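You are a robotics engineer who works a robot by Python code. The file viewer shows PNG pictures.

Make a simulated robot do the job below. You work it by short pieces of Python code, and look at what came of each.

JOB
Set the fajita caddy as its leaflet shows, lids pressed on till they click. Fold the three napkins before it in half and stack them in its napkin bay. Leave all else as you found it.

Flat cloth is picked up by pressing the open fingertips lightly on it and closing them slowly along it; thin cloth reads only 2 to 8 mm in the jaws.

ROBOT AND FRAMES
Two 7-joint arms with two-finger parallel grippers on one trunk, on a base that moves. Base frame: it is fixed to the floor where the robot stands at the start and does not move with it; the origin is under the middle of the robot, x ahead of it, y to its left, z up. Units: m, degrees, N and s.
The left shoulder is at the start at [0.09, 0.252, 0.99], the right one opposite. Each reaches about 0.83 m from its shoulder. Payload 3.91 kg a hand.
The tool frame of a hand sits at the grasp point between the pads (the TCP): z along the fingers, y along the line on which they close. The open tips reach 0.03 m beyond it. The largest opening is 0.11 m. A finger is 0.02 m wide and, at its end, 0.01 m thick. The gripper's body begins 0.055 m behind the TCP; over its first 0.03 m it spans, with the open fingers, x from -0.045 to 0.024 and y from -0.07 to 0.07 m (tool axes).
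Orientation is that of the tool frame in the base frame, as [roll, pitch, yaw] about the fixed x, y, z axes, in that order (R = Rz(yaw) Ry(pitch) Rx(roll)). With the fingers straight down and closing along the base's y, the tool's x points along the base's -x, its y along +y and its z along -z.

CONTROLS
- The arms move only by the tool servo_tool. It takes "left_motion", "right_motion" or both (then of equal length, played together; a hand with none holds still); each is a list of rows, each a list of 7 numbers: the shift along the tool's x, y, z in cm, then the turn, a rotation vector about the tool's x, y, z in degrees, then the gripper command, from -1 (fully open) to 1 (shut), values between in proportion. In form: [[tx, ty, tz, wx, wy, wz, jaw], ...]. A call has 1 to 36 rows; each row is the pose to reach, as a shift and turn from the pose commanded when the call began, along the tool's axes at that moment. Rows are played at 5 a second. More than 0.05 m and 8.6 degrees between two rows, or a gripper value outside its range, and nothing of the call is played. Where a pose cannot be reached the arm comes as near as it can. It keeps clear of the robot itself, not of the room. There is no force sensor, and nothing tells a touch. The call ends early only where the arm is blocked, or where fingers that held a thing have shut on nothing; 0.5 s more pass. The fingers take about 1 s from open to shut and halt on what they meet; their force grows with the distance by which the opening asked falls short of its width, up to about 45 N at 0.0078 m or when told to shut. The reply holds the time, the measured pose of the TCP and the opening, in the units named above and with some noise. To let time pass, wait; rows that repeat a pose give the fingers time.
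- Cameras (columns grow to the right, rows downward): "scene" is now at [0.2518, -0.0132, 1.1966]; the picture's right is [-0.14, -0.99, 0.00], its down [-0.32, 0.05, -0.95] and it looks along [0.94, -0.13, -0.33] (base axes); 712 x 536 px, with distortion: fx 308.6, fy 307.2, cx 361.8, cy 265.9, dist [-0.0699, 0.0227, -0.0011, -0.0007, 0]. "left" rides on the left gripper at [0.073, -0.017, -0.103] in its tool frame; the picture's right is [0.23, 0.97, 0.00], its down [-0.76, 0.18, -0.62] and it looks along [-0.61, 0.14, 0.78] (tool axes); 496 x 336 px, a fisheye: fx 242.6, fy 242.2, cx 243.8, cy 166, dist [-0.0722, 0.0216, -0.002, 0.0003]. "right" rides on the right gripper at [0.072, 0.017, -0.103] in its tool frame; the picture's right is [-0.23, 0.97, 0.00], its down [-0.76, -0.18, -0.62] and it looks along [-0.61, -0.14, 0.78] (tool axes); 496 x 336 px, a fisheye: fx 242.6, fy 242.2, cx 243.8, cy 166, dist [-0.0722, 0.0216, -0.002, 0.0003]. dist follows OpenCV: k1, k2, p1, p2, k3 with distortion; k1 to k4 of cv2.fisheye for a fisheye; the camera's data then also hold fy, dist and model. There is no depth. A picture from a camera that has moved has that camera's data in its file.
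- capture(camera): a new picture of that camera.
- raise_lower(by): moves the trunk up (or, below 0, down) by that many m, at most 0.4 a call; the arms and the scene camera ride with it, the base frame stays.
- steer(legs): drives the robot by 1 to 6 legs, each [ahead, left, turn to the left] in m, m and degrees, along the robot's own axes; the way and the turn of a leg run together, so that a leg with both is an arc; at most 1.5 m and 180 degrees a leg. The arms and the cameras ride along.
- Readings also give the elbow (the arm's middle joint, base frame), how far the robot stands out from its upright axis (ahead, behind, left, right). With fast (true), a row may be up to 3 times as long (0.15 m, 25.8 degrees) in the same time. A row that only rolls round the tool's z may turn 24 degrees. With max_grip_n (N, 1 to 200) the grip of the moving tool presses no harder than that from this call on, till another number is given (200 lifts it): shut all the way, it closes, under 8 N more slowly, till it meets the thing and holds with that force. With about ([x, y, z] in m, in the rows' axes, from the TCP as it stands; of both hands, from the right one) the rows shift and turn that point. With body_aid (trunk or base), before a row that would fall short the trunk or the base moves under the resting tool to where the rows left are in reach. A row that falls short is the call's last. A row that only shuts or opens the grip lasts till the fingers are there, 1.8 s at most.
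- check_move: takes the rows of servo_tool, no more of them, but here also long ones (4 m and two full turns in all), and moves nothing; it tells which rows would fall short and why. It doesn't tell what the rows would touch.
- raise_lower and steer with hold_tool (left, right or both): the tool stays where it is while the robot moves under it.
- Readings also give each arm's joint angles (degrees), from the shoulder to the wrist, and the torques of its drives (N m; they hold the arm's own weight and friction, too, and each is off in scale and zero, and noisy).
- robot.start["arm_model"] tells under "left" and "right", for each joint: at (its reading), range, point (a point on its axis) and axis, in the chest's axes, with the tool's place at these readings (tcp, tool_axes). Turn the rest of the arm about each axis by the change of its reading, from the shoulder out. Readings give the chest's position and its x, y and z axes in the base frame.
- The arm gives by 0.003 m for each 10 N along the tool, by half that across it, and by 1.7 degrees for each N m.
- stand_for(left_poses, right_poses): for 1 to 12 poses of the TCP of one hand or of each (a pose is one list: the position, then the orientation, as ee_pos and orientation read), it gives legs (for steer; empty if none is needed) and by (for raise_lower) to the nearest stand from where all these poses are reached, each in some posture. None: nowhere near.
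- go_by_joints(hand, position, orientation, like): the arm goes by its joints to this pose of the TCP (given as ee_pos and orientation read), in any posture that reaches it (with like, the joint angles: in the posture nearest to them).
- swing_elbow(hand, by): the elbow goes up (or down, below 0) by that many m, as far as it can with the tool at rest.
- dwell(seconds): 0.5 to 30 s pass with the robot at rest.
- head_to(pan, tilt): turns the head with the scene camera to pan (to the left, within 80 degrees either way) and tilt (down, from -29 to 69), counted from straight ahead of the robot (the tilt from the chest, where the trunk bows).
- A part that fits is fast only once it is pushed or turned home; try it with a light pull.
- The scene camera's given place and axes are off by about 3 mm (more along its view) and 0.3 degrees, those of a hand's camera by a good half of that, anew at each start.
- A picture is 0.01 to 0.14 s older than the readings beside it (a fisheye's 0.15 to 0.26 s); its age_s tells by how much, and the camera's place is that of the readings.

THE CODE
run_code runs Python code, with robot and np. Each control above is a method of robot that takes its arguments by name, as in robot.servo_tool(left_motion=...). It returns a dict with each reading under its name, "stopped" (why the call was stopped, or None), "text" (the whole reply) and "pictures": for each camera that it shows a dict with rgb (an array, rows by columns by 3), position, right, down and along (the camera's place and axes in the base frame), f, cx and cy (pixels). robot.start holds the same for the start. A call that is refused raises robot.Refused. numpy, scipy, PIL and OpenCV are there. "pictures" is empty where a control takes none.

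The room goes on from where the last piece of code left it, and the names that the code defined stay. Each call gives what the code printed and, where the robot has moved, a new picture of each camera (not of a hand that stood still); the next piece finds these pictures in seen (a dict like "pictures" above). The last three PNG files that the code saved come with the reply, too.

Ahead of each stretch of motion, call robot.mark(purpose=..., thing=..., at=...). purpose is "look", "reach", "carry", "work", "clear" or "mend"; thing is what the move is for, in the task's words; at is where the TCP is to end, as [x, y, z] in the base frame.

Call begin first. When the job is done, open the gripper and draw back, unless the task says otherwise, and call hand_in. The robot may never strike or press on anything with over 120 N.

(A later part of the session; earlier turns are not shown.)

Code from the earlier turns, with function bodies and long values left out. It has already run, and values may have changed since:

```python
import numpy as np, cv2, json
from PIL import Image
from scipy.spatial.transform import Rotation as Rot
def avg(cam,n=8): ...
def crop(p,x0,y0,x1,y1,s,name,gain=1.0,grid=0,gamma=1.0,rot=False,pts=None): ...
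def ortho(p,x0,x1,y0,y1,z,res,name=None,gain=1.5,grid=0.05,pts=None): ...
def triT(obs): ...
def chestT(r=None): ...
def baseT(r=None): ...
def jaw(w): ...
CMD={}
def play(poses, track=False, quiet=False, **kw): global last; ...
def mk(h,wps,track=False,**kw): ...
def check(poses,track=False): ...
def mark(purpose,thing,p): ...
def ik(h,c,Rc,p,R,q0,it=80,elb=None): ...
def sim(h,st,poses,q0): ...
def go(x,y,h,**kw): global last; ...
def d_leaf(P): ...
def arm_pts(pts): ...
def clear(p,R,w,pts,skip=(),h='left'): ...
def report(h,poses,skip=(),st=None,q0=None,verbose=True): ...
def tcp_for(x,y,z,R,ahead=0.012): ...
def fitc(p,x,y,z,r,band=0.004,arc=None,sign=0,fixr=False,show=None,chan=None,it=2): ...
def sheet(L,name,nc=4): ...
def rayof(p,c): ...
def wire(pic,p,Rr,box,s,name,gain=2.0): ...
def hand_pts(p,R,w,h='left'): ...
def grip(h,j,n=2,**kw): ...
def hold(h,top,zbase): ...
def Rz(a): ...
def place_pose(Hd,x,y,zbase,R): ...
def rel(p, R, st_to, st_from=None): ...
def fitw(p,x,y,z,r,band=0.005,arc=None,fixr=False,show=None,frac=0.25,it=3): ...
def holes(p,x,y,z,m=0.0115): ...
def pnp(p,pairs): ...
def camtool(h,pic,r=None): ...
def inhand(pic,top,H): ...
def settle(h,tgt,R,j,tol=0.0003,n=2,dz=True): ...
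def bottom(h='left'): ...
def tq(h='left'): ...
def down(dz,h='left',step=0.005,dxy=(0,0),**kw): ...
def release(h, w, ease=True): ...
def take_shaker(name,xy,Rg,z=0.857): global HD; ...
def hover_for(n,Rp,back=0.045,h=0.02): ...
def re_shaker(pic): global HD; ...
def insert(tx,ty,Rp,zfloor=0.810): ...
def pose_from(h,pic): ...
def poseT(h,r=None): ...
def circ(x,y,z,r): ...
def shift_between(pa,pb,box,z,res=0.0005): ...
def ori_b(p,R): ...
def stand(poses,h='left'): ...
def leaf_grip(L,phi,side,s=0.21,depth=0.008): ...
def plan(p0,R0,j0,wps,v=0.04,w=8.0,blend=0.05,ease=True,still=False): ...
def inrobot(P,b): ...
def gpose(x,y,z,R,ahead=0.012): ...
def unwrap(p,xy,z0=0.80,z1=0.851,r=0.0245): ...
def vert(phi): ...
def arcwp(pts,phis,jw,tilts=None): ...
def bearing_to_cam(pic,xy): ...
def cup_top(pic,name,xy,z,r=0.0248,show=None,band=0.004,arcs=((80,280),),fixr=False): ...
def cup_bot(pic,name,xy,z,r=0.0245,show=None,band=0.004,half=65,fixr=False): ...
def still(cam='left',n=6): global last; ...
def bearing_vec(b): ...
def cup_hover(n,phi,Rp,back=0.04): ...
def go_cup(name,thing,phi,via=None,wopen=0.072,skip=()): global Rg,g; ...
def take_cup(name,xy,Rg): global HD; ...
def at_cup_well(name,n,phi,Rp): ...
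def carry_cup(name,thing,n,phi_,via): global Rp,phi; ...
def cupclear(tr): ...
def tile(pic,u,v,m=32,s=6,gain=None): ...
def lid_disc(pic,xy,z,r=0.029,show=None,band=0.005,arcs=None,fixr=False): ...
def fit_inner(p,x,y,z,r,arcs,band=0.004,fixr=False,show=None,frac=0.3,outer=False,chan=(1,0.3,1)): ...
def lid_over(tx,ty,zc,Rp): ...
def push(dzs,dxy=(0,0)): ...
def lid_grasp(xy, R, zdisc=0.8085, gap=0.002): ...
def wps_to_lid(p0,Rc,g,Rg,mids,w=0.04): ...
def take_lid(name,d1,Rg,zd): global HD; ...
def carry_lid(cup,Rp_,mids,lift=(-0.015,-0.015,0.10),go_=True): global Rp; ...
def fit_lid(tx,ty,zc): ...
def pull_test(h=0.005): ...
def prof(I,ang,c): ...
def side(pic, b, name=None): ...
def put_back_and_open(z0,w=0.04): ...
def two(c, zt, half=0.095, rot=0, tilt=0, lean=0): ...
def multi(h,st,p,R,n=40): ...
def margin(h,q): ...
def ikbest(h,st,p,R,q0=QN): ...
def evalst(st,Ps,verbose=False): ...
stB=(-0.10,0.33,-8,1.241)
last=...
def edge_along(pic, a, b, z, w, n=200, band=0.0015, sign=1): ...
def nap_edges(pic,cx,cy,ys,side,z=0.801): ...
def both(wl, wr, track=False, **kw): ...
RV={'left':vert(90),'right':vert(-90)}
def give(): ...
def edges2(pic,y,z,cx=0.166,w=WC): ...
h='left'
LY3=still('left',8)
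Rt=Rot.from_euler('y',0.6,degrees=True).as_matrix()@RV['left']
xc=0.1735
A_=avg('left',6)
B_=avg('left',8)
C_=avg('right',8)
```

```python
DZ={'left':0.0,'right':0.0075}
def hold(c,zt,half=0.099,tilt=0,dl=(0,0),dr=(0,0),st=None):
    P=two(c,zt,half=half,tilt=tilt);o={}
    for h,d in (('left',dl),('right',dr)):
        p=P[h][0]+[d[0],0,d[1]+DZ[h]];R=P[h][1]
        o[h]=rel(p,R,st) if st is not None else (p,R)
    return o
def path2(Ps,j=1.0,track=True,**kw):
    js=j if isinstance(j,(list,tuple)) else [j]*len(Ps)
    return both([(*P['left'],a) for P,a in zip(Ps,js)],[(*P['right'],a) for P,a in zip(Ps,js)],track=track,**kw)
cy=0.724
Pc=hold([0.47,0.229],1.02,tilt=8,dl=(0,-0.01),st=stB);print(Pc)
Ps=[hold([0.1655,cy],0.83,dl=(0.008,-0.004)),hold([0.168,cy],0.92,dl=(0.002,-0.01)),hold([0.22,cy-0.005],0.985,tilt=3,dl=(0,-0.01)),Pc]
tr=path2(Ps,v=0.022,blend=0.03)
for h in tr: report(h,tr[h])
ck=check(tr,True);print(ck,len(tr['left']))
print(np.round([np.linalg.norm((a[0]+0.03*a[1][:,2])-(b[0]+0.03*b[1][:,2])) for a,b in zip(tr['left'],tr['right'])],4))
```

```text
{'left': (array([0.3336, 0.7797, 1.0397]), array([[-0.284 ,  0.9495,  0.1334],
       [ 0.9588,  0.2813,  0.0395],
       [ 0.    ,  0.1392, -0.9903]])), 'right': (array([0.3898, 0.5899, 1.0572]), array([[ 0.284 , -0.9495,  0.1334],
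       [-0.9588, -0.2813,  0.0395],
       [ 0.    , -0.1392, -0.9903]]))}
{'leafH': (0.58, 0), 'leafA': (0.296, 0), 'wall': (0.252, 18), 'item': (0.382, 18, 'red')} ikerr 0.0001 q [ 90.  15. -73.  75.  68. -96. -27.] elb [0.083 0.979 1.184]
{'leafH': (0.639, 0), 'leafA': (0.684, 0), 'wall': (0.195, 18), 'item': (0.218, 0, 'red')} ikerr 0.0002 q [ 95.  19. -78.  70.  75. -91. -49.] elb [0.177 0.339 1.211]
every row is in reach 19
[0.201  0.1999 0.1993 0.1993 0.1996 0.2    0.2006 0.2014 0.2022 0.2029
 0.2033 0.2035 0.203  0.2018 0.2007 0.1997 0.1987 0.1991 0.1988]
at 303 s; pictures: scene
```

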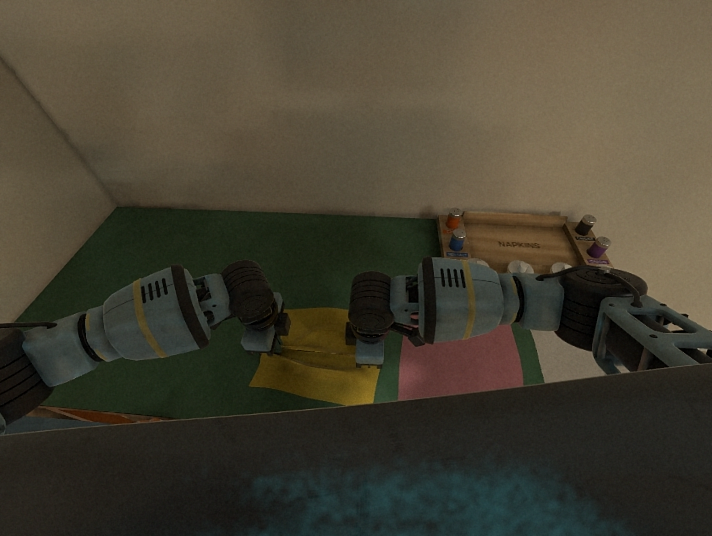

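```python
KEYS=('x','y','z','half','yaw','tilt','lx','lz','w')
def K(x,y,z,half=0.099,yaw=0,tilt=0,lx=0,lz=0,w=0): return np.array([x,y,z,half,yaw,tilt,lx,lz,w],float)
def posesK(k):
    P=two(k[:2],k[2],half=k[3],rot=k[4],tilt=k[5]);j=jaw(k[8])
    return {'left':(P['left'][0]+Rz(k[4])@[k[6],0,k[7]]+[0,0,DZ['left']],P['left'][1],j),'right':(P['right'][0]+[0,0,DZ['right']],P['right'][1],j)}
def relK(k,st):
    k=k.copy();p,_=rel(np.r_[k[:2],0],np.eye(3),st);k[:2]=p[:2];k[4]+=baseT()[2]-st[2];return k
def plan2(ks,v=0.022,blend=0.03,ease=True,rest=True):
    ks=np.array(ks);v=np.broadcast_to(v,len(ks)-1)
    d=[max(np.linalg.norm(b[:3]-a[:3])/vv,np.abs(b[4:6]-a[4:6]).max()/5,abs(b[3]-a[3])/vv,abs(b[8]-a[8])/0.02,1e-3) for a,b,vv in zip(ks,ks[1:],v)]
    s=np.r_[0,np.cumsum(d)];L=s[-1]
    if ease and L>2.5:
        n=max(0,int(np.ceil(L-1.9)));st=np.array([0.3,0.7]+[1.0]*n+[0.6,0.3])
    else: st=np.ones(max(1,int(np.ceil(L-1e-6))))
    ts=np.cumsum(st)/st.sum()*L;out={'left':[],'right':[]}
    for t in ts:
        t=min(t,L);b=min(blend/v.max(),t,L-t);tt=np.linspace(t-b,t+b,9)
        k=np.array([np.interp(tt,s,ks[:,i]).mean() for i in range(9)]);k[8]=np.interp(t,s,ks[:,8]);P=posesK(k)
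        for h in out: out[h].append(P[h])
    if rest:
        for h in out: out[h].append(out[h][-1])
    return out
def run2(ks,go_=True,need=0.012,skip=(),quiet=False,**kw):
    global KC
    tr=plan2(ks,**kw);ok=True
    for h in tr:
        res,_,e=report(h,tr[h],skip=skip);ok&=res['item'][0]>need and res['wall'][0]>0.008 and res['leafA'][0]>0.03
    ck=check(tr,True);print(ck,len(tr['left']),ok)
    if go_ and ok and ck.startswith('every'):
        play(tr,track=True,quiet=quiet);KC=np.array(ks[-1]);return True
    return False
k0=K(0.1655,0.724,0.7937,half=0.101,lx=0.008)
kc=relK(K(0.47,0.229,1.025,tilt=8,lz=-0.01),stB)
mark('work','yellow napkin',posesK(kc)['left'][0])
run2([k0,K(0.1655,0.724,0.83,lx=0.008,lz=-0.004),K(0.168,0.724,0.92,lx=0.002,lz=-0.01),K(0.22,0.719,0.99,tilt=3,lz=-0.01,yaw=3),kc],v=[0.016,0.022,0.028,0.028])
LY4=still('left',6);RY4=avg('right',6);SY4=avg('scene',6)
crop(LY4,80,20,416,230,3,'a.png',2);crop(RY4,80,20,416,230,3,'b.png',2);crop(SY4,220,150,480,380,4,'c.png',2.5)
```

```text
{'leafH': (0.578, 0), 'leafA': (0.296, 0), 'wall': (0.252, 18), 'item': (0.384, 17, 'red')} ikerr 0.0002 q [ 90.  15. -73.  75.  68. -97. -26.] elb [0.083 0.979 1.187]
{'leafH': (0.638, 0), 'leafA': (0.682, 0), 'wall': (0.195, 17), 'item': (0.214, 0, 'red')} ikerr 0.0002 q [ 95.  19. -77.  70.  75. -92. -49.] elb [0.178 0.339 1.214]
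every row is in reach 19 True
left n 19 at [0.3333 0.7793 1.0447] err [-0.2 -0.4 -0. ] rot 0.3 w 0.0022 q [90.2, 15.5, -73.5, 75.3, 68.6, -96.3, -26.0] elb [0.0829 0.9808 1.1872] chest z 1.2476
right n 19 at [0.3901 0.5895 1.0617] err [ 0.3 -0.4 -0.5] rot 0.3 w 0.0017 q [94.4, 19.3, -76.3, 70.2, 74.2, -92.2, -48.8] elb [0.1773 0.3408 1.21  ] chest z 1.2476
at 308 s; pictures: scene, right, left, a.png, b.png, c.png
```

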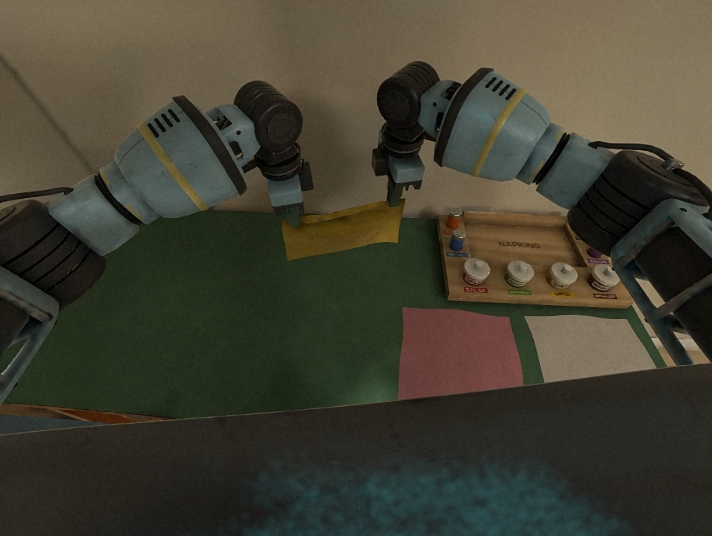

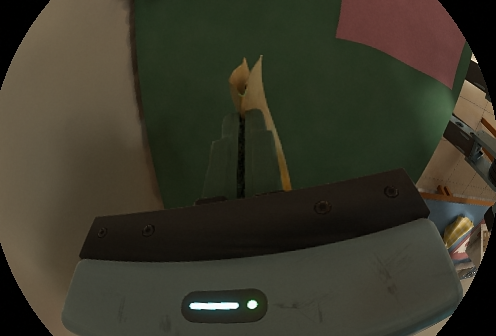

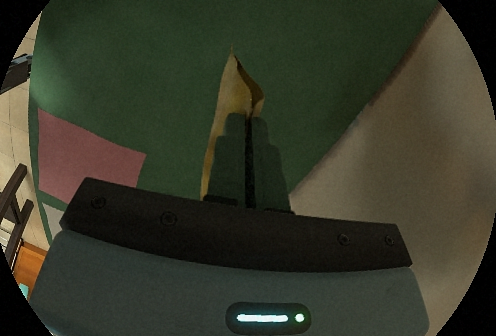

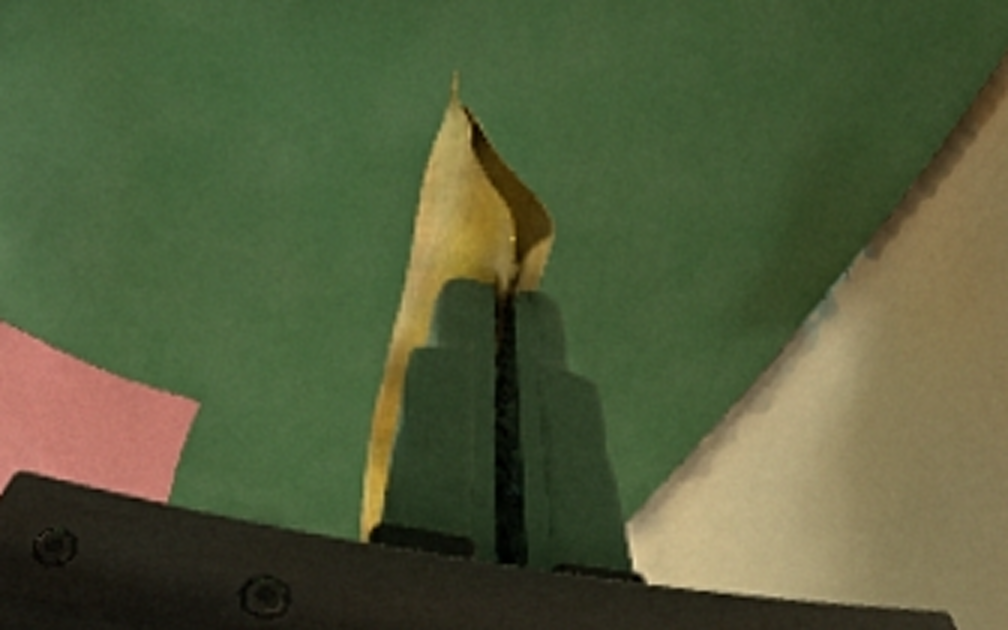

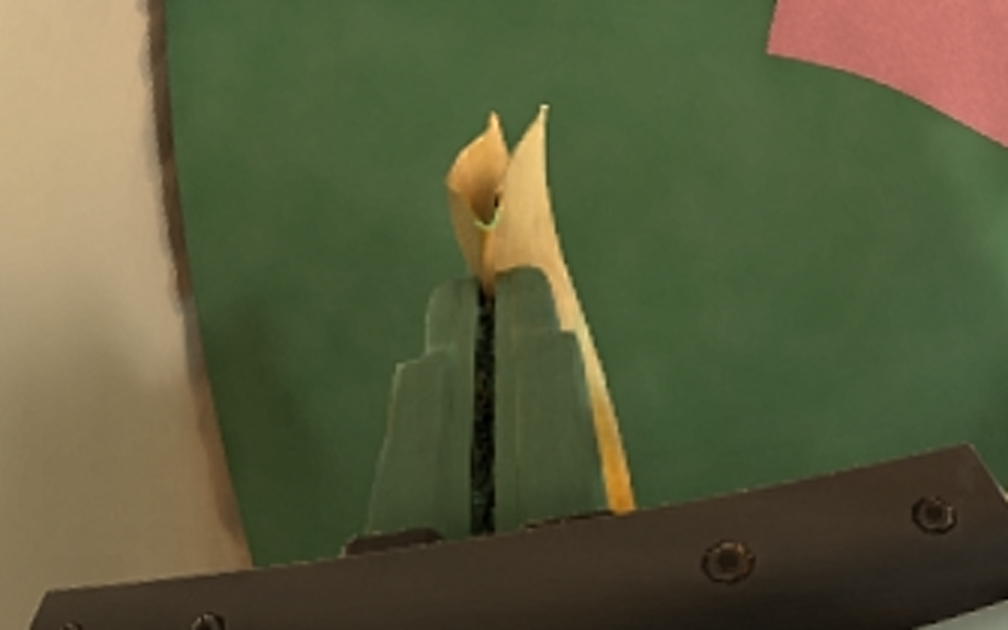

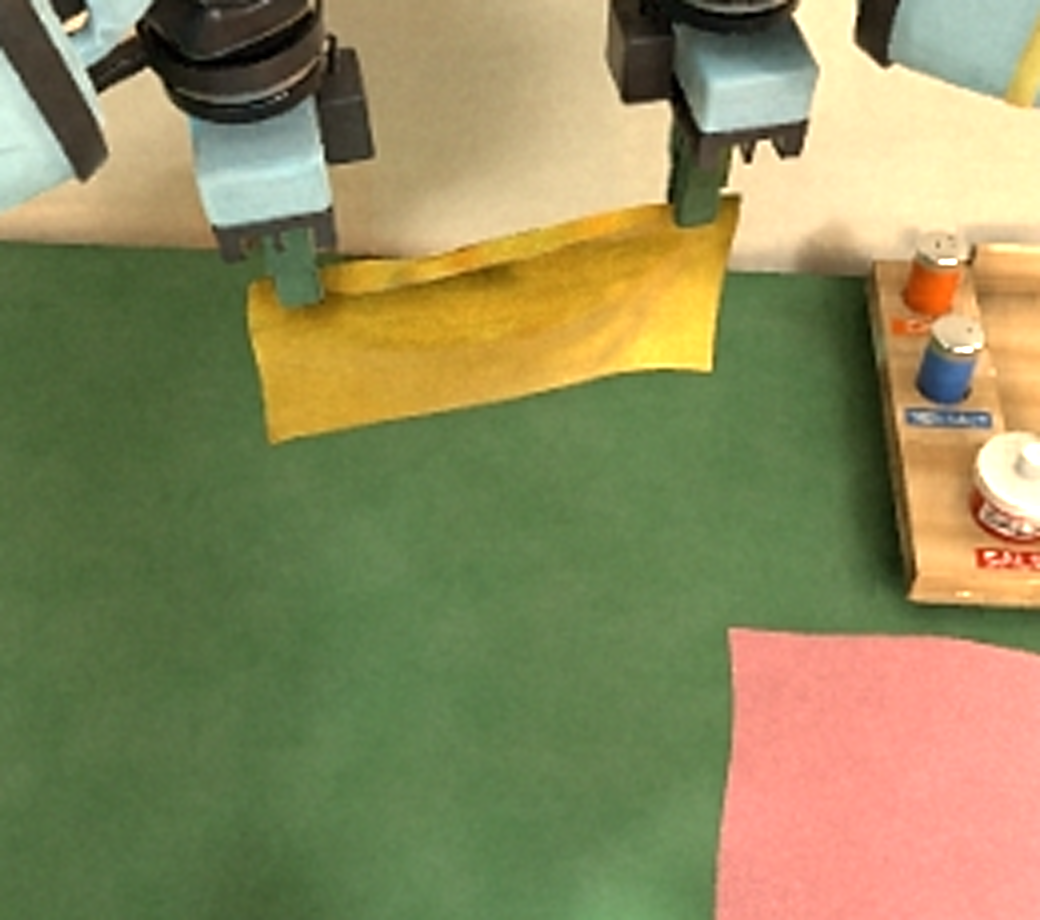

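```python
print(triT([(SY4,287.5,260.5),(LY4,231.5,44)]),triT([(SY4,397.5,242.5),(RY4,261.5,54.5)]))
mark('carry','yellow napkin',[0.47,0.328,1.045]);go(*stB[:3])
print(poseT('left')[0],poseT('right')[0],last['left_gripper_width'],last['right_gripper_width'])
LY5=still('left',8);RY5=avg('right',8);SY5=avg('scene',8)
ortho(LY5,0.30,0.66,-0.02,0.48,0.8235,0.0005,'a.png',1.8,grid=0.02);ortho(RY5,0.30,0.66,-0.02,0.48,0.831,0.0005,'b.png',1.8,grid=0.02)
```

```text
(array([0.3188, 0.8133, 0.9304]), array([0.0004, 0.0004])) (array([0.3945, 0.5751, 0.9192]), array([0.0051, 0.0051]))
base [-0.0936  0.3326 -7.4   ] None t 311.4 [0.64, 0.28, 0.39, 0.41]
[0.471  0.3341 1.0444] [0.4723 0.135  1.0617] 0.0022 0.0017
at 313 s; pictures: scene, right, left, a.png, b.png
```

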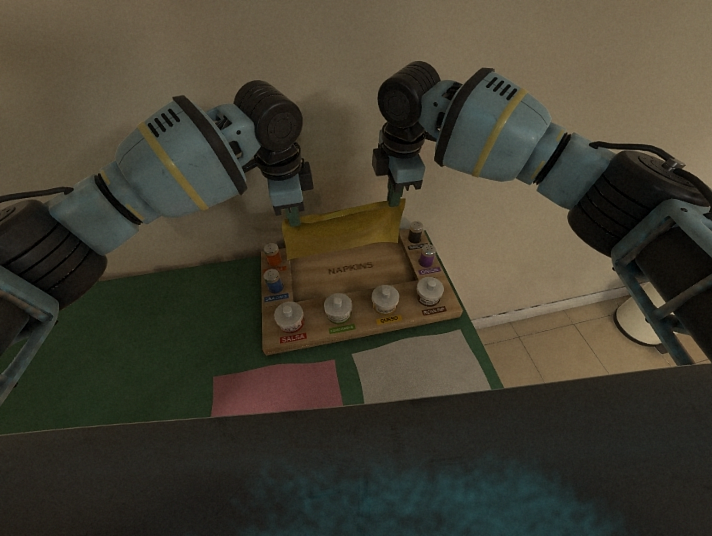

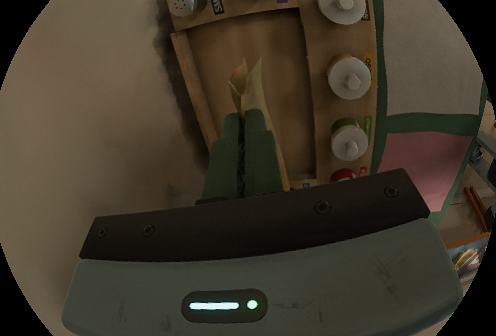

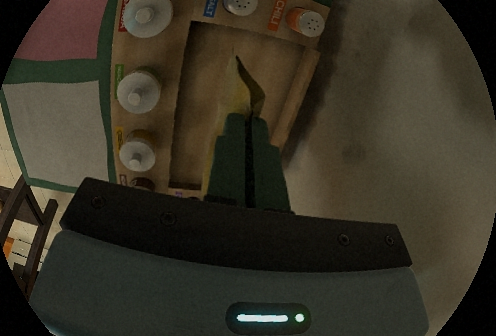

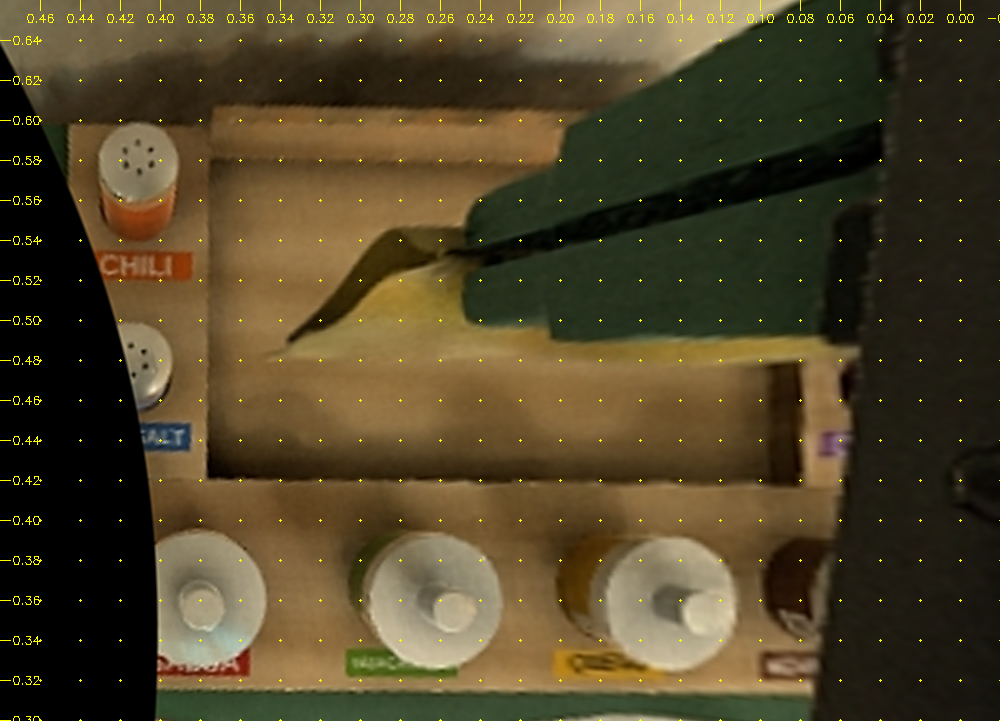

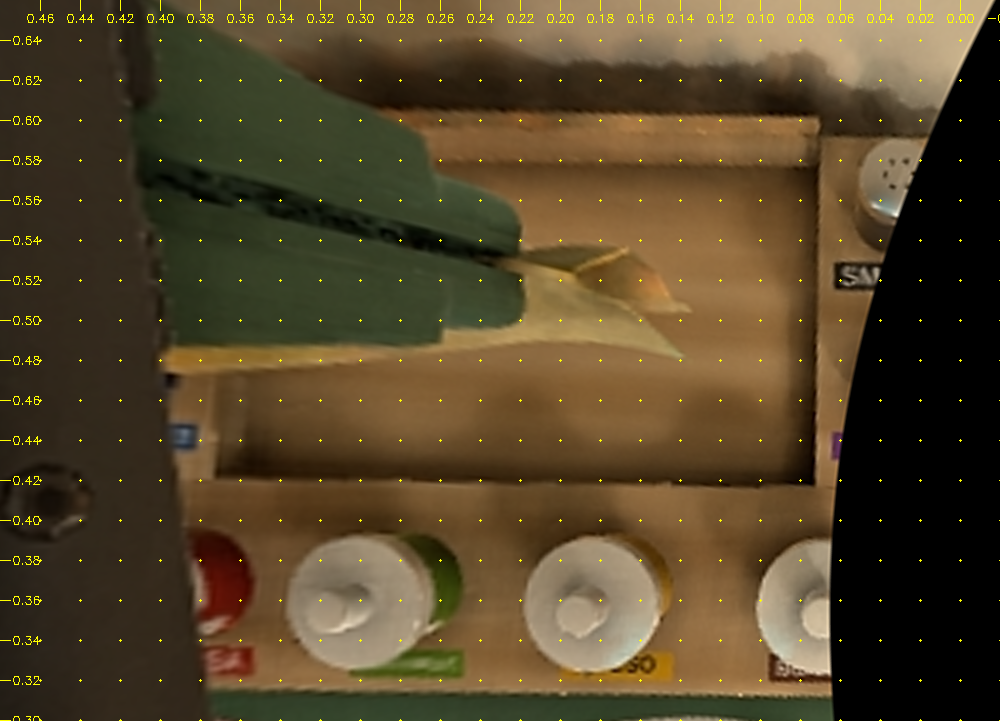

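```python
def curK(**kw):
    (pl,Rl),(pr,Rr)=poseT('left'),poseT('right');CMD['left']=(pl,Rl);CMD['right']=(pr,Rr)
    tl=pl+0.03*Rl[:,2]-[0,0,DZ['left']];tr_=pr+0.03*Rr[:,2]-[0,0,DZ['right']]
    yaw=np.degrees(np.arctan2(-Rl[0,0]+Rr[0,0],Rl[1,0]-Rr[1,0]));f=Rz(-yaw)@(Rl[:,2]+Rr[:,2])/2;d=Rz(-yaw)@(tl-tr_)
    c=tr_+Rz(yaw)@[0,d[1]/2,0]
    return K(c[0],c[1],c[2],half=d[1]/2,yaw=yaw,tilt=np.degrees(np.arctan2(f[0],-f[2])),lx=d[0],lz=d[2],**kw)
k0=curK();print(k0)
yb=0.225
ks=[k0,K(0.535,yb,1.0,tilt=13,lz=-0.011),K(0.566,yb,0.955,tilt=16,lz=-0.012),K(0.578,yb,0.927,tilt=16,lz=-0.012),K(0.560,yb,0.912,tilt=16,lz=-0.012),K(0.52,yb,0.876,tilt=14,lz=-0.011,lx=0.001)]
mark('carry','yellow napkin',posesK(K(0.466,yb,0.82,tilt=12))['left'][0])
run2(ks,v=[0.02,0.018,0.012,0.010,0.012],blend=0.012)
LY6=still('left',6);RY6=avg('right',6);SY6=avg('scene',6)
crop(LY6,80,0,416,210,3,'a.png',2);crop(RY6,80,0,416,210,3,'b.png',2);crop(SY6,240,200,480,360,4,'c.png',2.5)
```

```text
[ 0.4758  0.2345  1.0244  0.0995  0.4332  7.974   0.0001 -0.0098  0.    ]
{'leafH': (1.057, 17), 'leafA': (0.612, 0), 'wall': (0.03, 9), 'item': (0.064, 13, 'orange')} ikerr 0.0002 q [ 80.   8. -80.  56.  57. -75. -33.] elb [0.269 0.555 1.126]
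{'leafH': (1.2, 17), 'leafA': (0.964, 18), 'wall': (0.03, 9), 'item': (0.061, 14, 'black')} ikerr 0.0002 q [ 83.  14. -81.  54.  65. -71. -56.] elb [ 0.195 -0.014  1.143]
every row is in reach 19 True
left n 19 at [0.5135 0.3244 0.8939] err [-0.2  0.4 -0.2] rot 0.2 w 0.0022 q [79.8, 8.5, -80.5, 56.4, 56.7, -75.4, -33.0] elb [0.2686 0.5565 1.125 ] chest z 1.2483
right n 19 at [0.5132 0.1258 0.9127] err [ 0.4 -0.2  0.1] rot 0.3 w 0.0017 q [82.7, 13.7, -80.5, 53.9, 64.8, -71.3, -56.0] elb [ 0.1955 -0.0123  1.142 ] chest z 1.2483
at 317 s; pictures: scene, right, left, a.png, b.png, c.png
```

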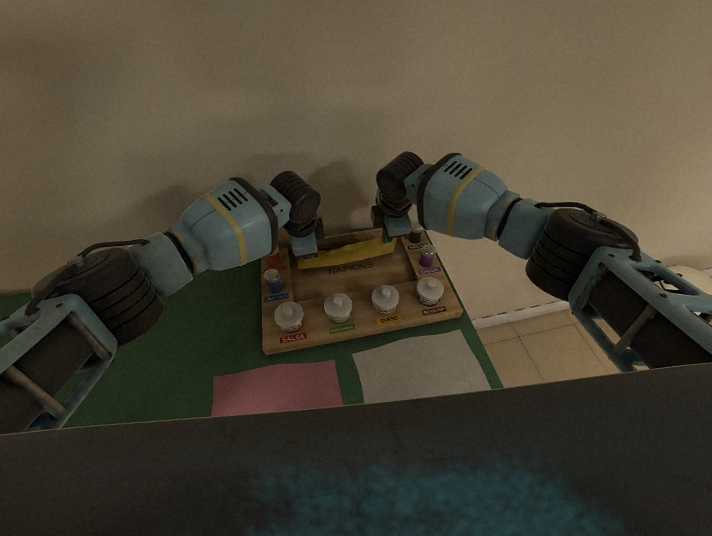

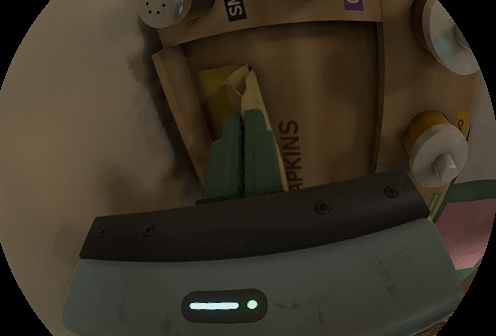

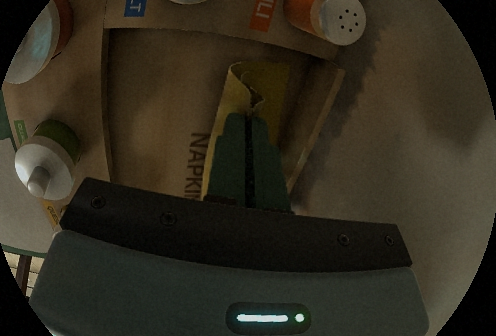

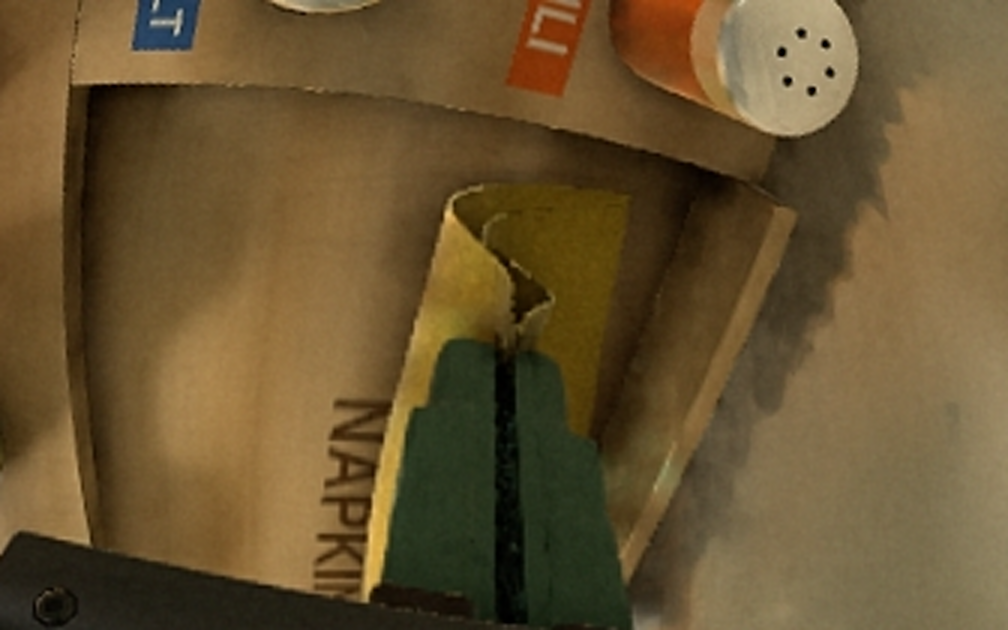

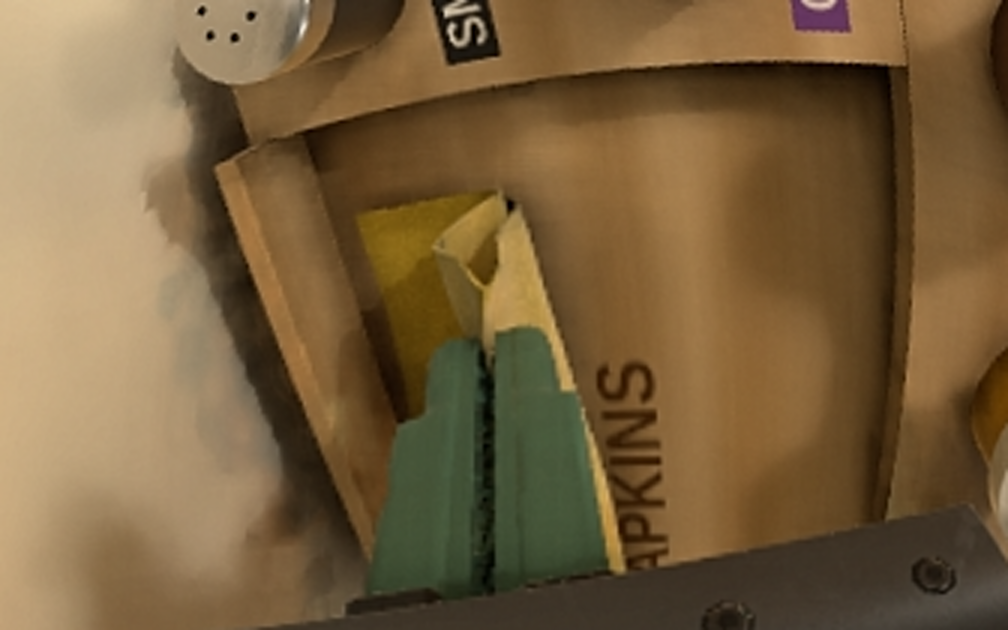

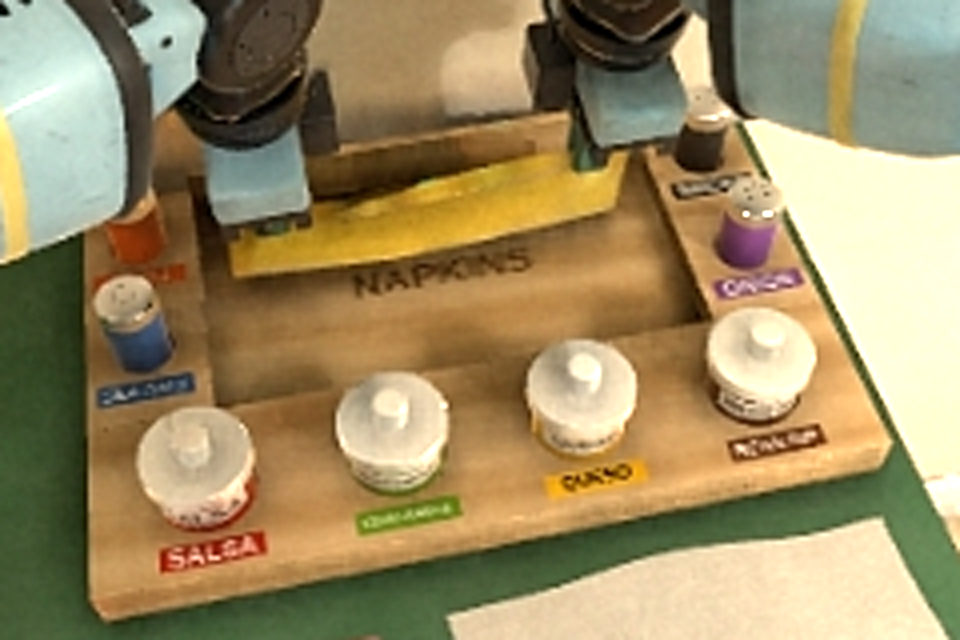

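```python
def bayview(PL,PR,zl=0.809,name='a.png',gain=2.4):
    ortho(PL,0.40,0.62,0.20,0.40,zl,0.00033,'t1.png',gain,grid=0.02);ortho(PR,0.40,0.62,0.05,0.25,zl+0.0065,0.00033,'t2.png',gain*0.85,grid=0.02)
    a,b=np.array(Image.open('t1.png')),np.array(Image.open('t2.png'));Image.fromarray(np.hstack([a,b])).save(name)
    import os;os.remove('t1.png');os.remove('t2.png')
bayview(LY6,RY6)
```

```text
at 317 s; pictures: a.png
```

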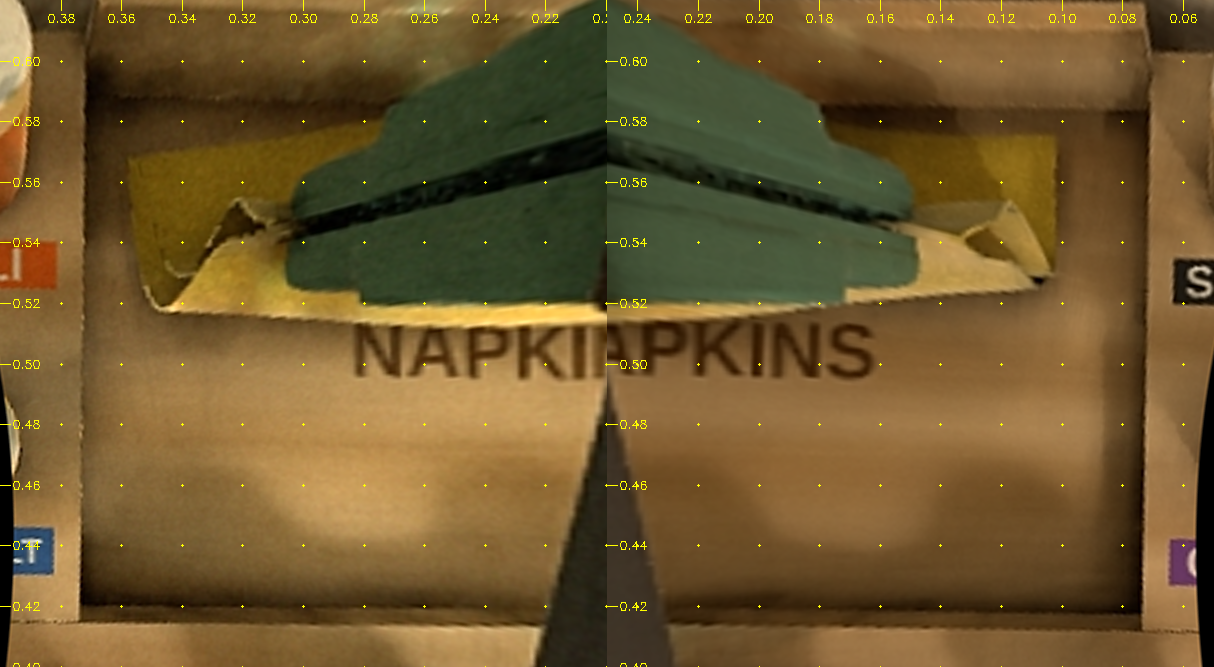

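```python
ks=[KC,K(0.485,yb-0.001,0.840,tilt=13,lz=-0.006,lx=0.004),K(0.464,yb-0.001,0.820,tilt=12,lz=0,lx=0.007)]
if run2(ks,v=0.012,blend=0.008,need=0.004):
    LY7=still('left',6);RY7=avg('right',6);bayview(LY7,RY7,name='b.png');give()
    crop(LY7,80,0,416,210,3,'a.png',2.4)
```

```text
{'leafH': (1.012, 9), 'leafA': (0.612, 9), 'wall': (0.084, 0), 'item': (0.012, 9, 'green')} ikerr 0.0001 q [ 75.  11. -82.  65.  54. -75. -26.] elb [0.257 0.574 1.098]
{'leafH': (1.156, 9), 'leafA': (0.964, 9), 'wall': (0.085, 0), 'item': (0.019, 8, 'yellow')} ikerr 0.0002 q [ 77.  20. -83.  67.  61. -70. -48.] elb [ 0.171 -0.046  1.112]
every row is in reach 10 True
left n 10 at [0.4649 0.3239 0.8496] err [0.1 0.9 0.2] rot 0.3 w 0.0022 q [74.3, 11.6, -82.1, 65.6, 53.6, -75.4, -26.1] elb [0.2561 0.5772 1.096 ] chest z 1.2483
right n 10 at [0.4578 0.1247 0.857 ] err [ 0.1 -0.3  0.2] rot 0.2 w 0.0017 q [76.1, 20.1, -82.6, 67.1, 60.4, -70.1, -48.0] elb [ 0.1699 -0.0463  1.1089] chest z 1.2483
left tip z 0.8201 give [0.2 0.8 0.1] rot [-0.1 -0.2 -0. ] w 0.0022 tq [19.67 -2.5   6.05  2.96]
right tip z 0.8277 give [ 0.1 -0.2  0.2] rot [-0.  -0.1  0.1] w 0.0017 tq [18.45 -0.49  7.34  2.42]
at 320 s; pictures: scene, right, left, b.png, a.png
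```

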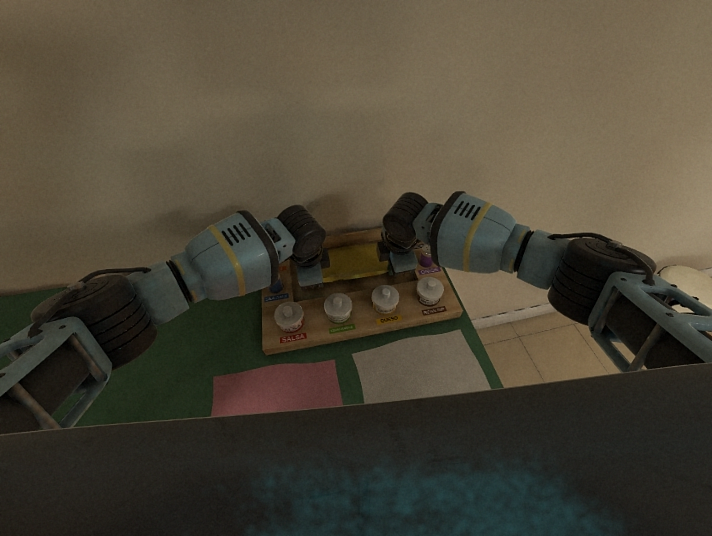

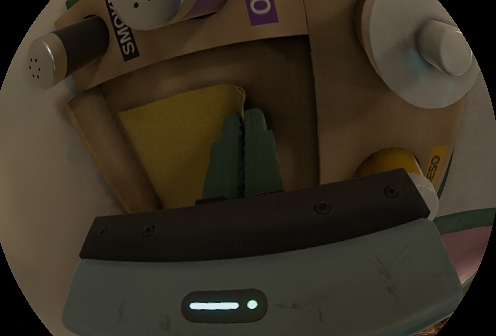

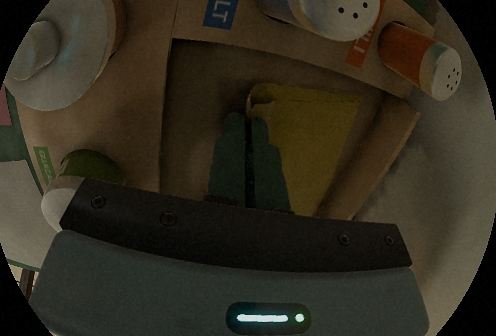

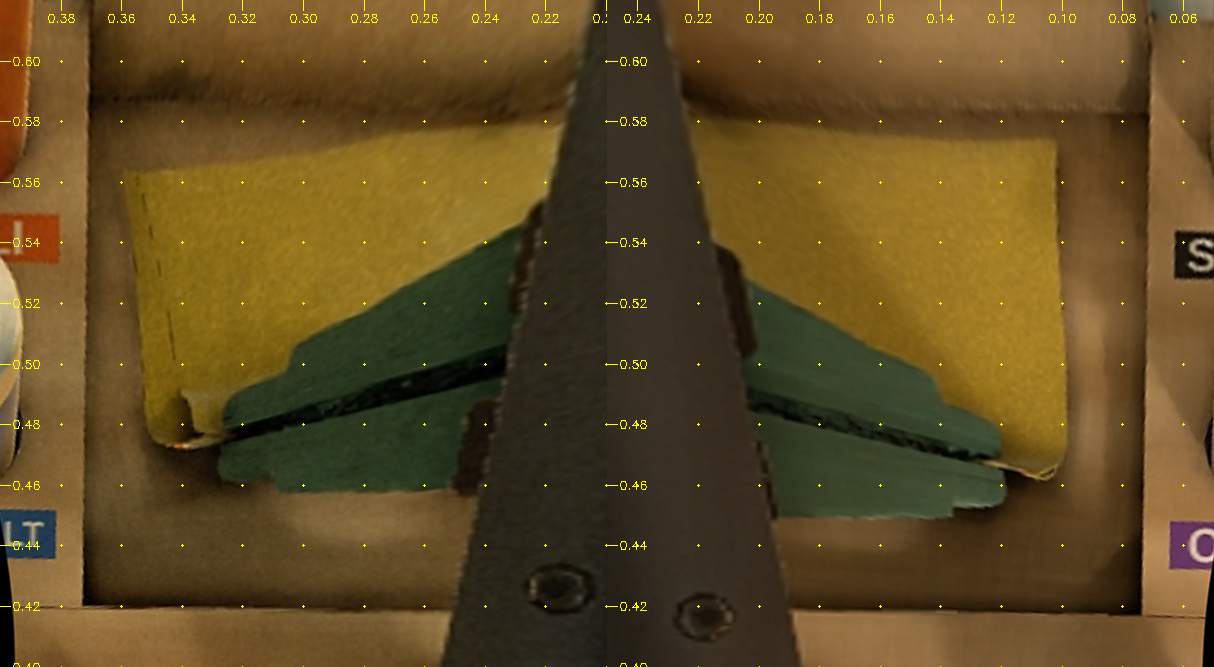

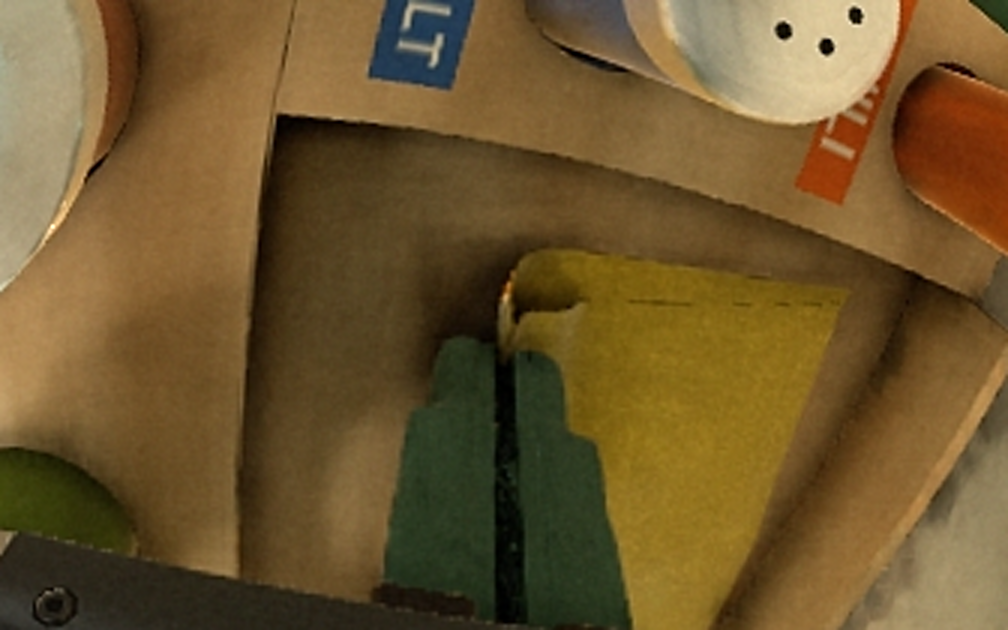

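```python
mark('clear','yellow napkin',CMD['left'][0])
k1=KC.copy();k1[8]=0.024
play({h:[posesK(k1)[h]] for h in ('left','right')},track=True,quiet=True);KC=k1
LY8=still('left',6);RY8=avg('right',6);bayview(LY8,RY8,name='c.png')
crop(LY8,150,40,380,210,4,'a.png',2.6);crop(RY8,100,40,330,210,4,'b.png',2.4)
```

```text
at 321 s; pictures: scene, right, left, c.png, a.png, b.png
```

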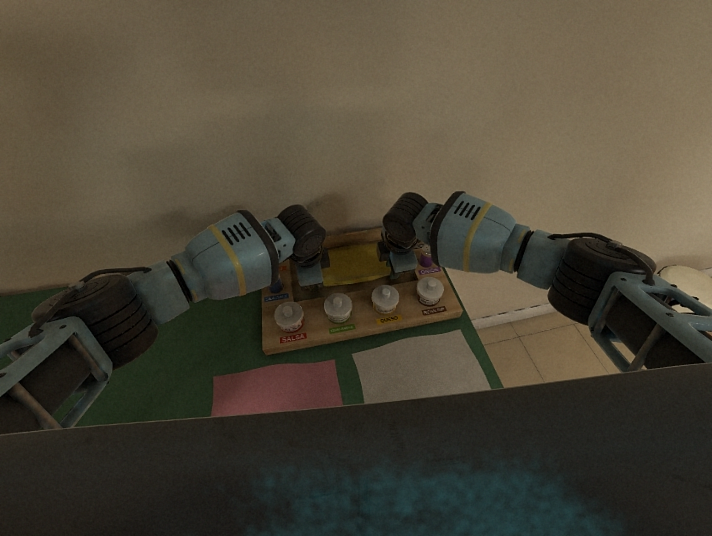

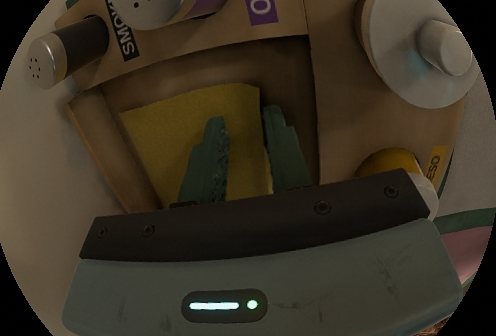

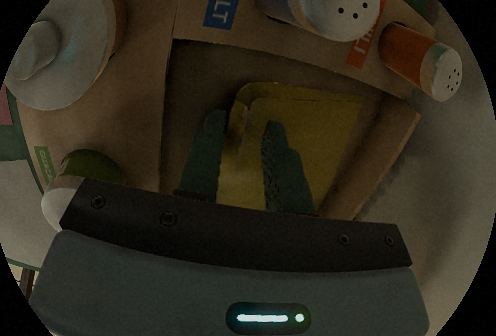

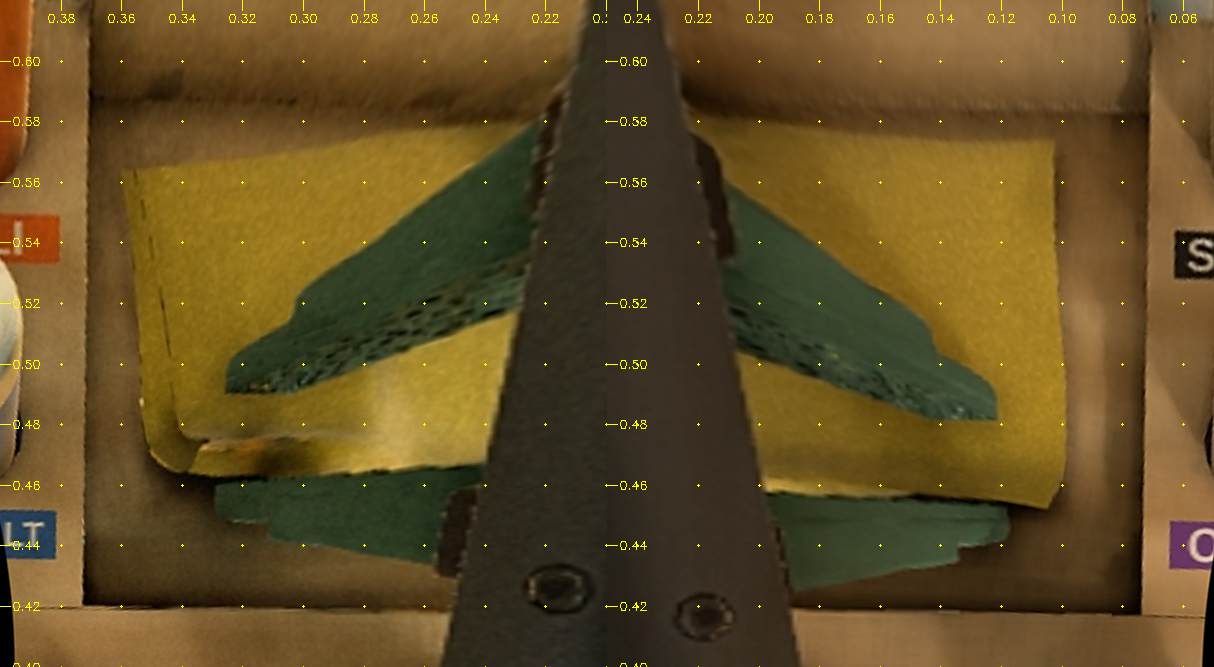

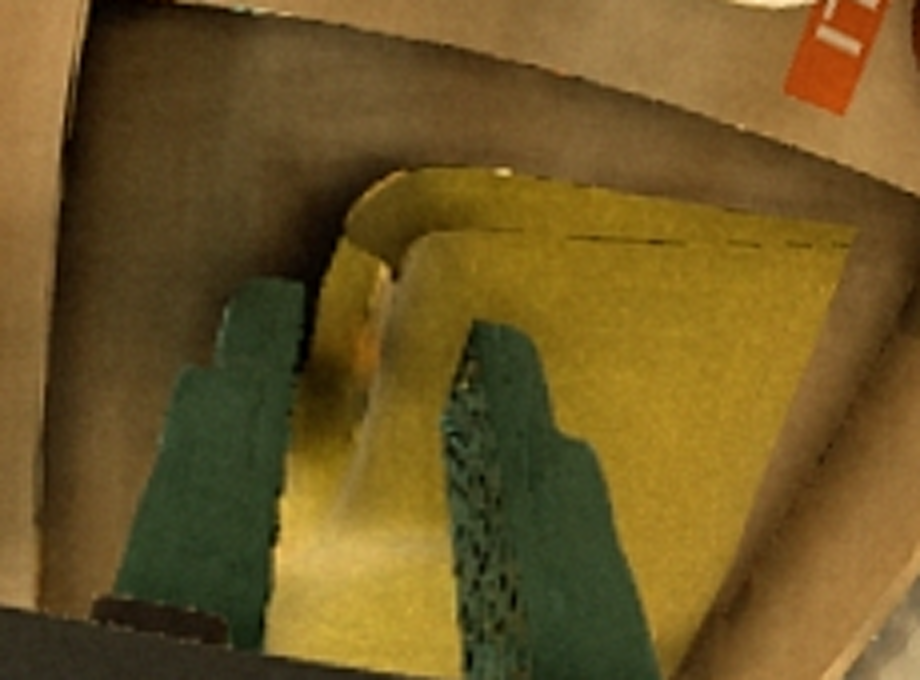

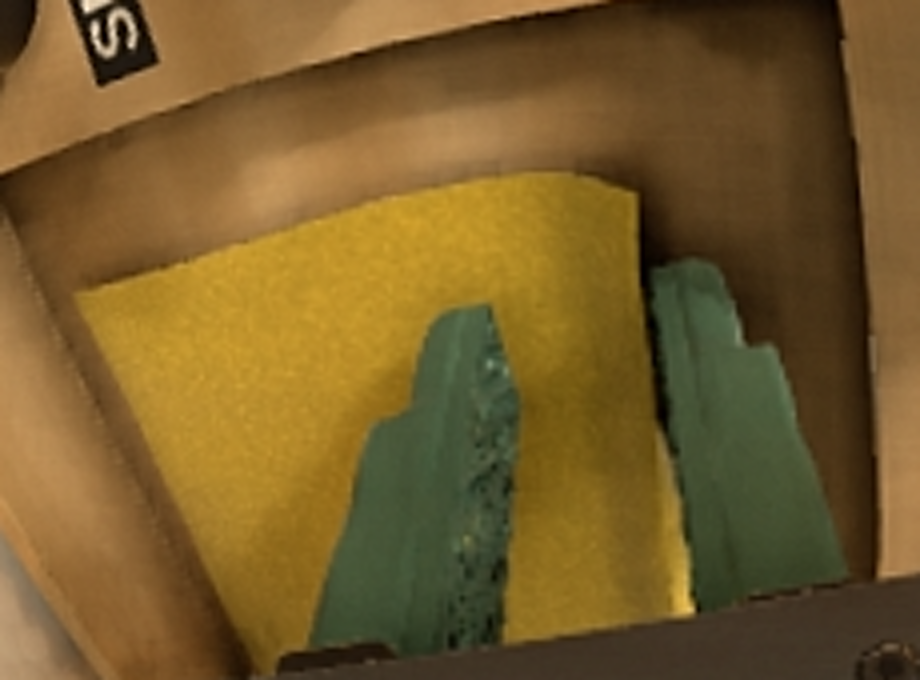

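```python
ks=[KC,K(0.452,yb-0.001,0.819,tilt=12,lx=0.0,lz=-0.001,w=0.024),K(0.452,yb-0.001,0.845,tilt=10,w=0.024),K(0.44,0.215,0.925,tilt=6,w=0.03),K(0.30,0.17,0.935,half=0.098,tilt=2,w=0.04),K(0.167,0.144,0.885,half=0.098,w=0.04)]
mark('reach','white napkin',posesK(ks[-1])['left'][0])
if run2(ks,v=[0.007,0.014,0.03,0.04,0.035],blend=0.02,need=0.003):
    LW0=still('left',8);RW0=avg('right',8);SW0=avg('scene',8)
    ortho(SW0,0.30,0.66,-0.02,0.48,0.821,0.0005,'a.png',2.2,grid=0.02)
    ortho(LW0,0.0,0.33,0.1,0.4,0.798,0.0005,'b.png',2.0);ortho(RW0,0.0,0.33,-0.05,0.25,0.804,0.0005,'c.png',1.8)
```

```text
{'leafH': (0.863, 16), 'leafA': (0.612, 17), 'wall': (0.131, 0), 'item': (0.009, 1, 'green')} ikerr 0.0001 q [  68.    5.  -86.  109.   58. -101.   17.] elb [0.234 0.54  1.061]
{'leafH': (1.05, 17), 'leafA': (0.964, 17), 'wall': (0.137, 0), 'item': (0.018, 1, 'yellow')} ikerr 0.0001 q [ 70.  62. -83. 134.  65. -85. -25.] elb [ 0.011 -0.218  1.15 ]
every row is in reach 18 True
left n 18 at [0.1663 0.2423 0.9148] err [-0.7  0.3 -0.2] rot 0.3 w 0.0402 q [68.6, 5.1, -86.6, 109.8, 58.5, -100.6, 18.1] elb [0.2355 0.5407 1.0631] chest z 1.2481
right n 18 at [0.1672 0.0464 0.9228] err [0.2 0.4 0.3] rot 0.2 w 0.0388 q [71.0, 61.5, -84.1, 133.7, 64.9, -84.7, -24.8] elb [ 0.014  -0.2184  1.152 ] chest z 1.2481
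at 325 s; pictures: scene, right, left, a.png, b.png, c.png
```

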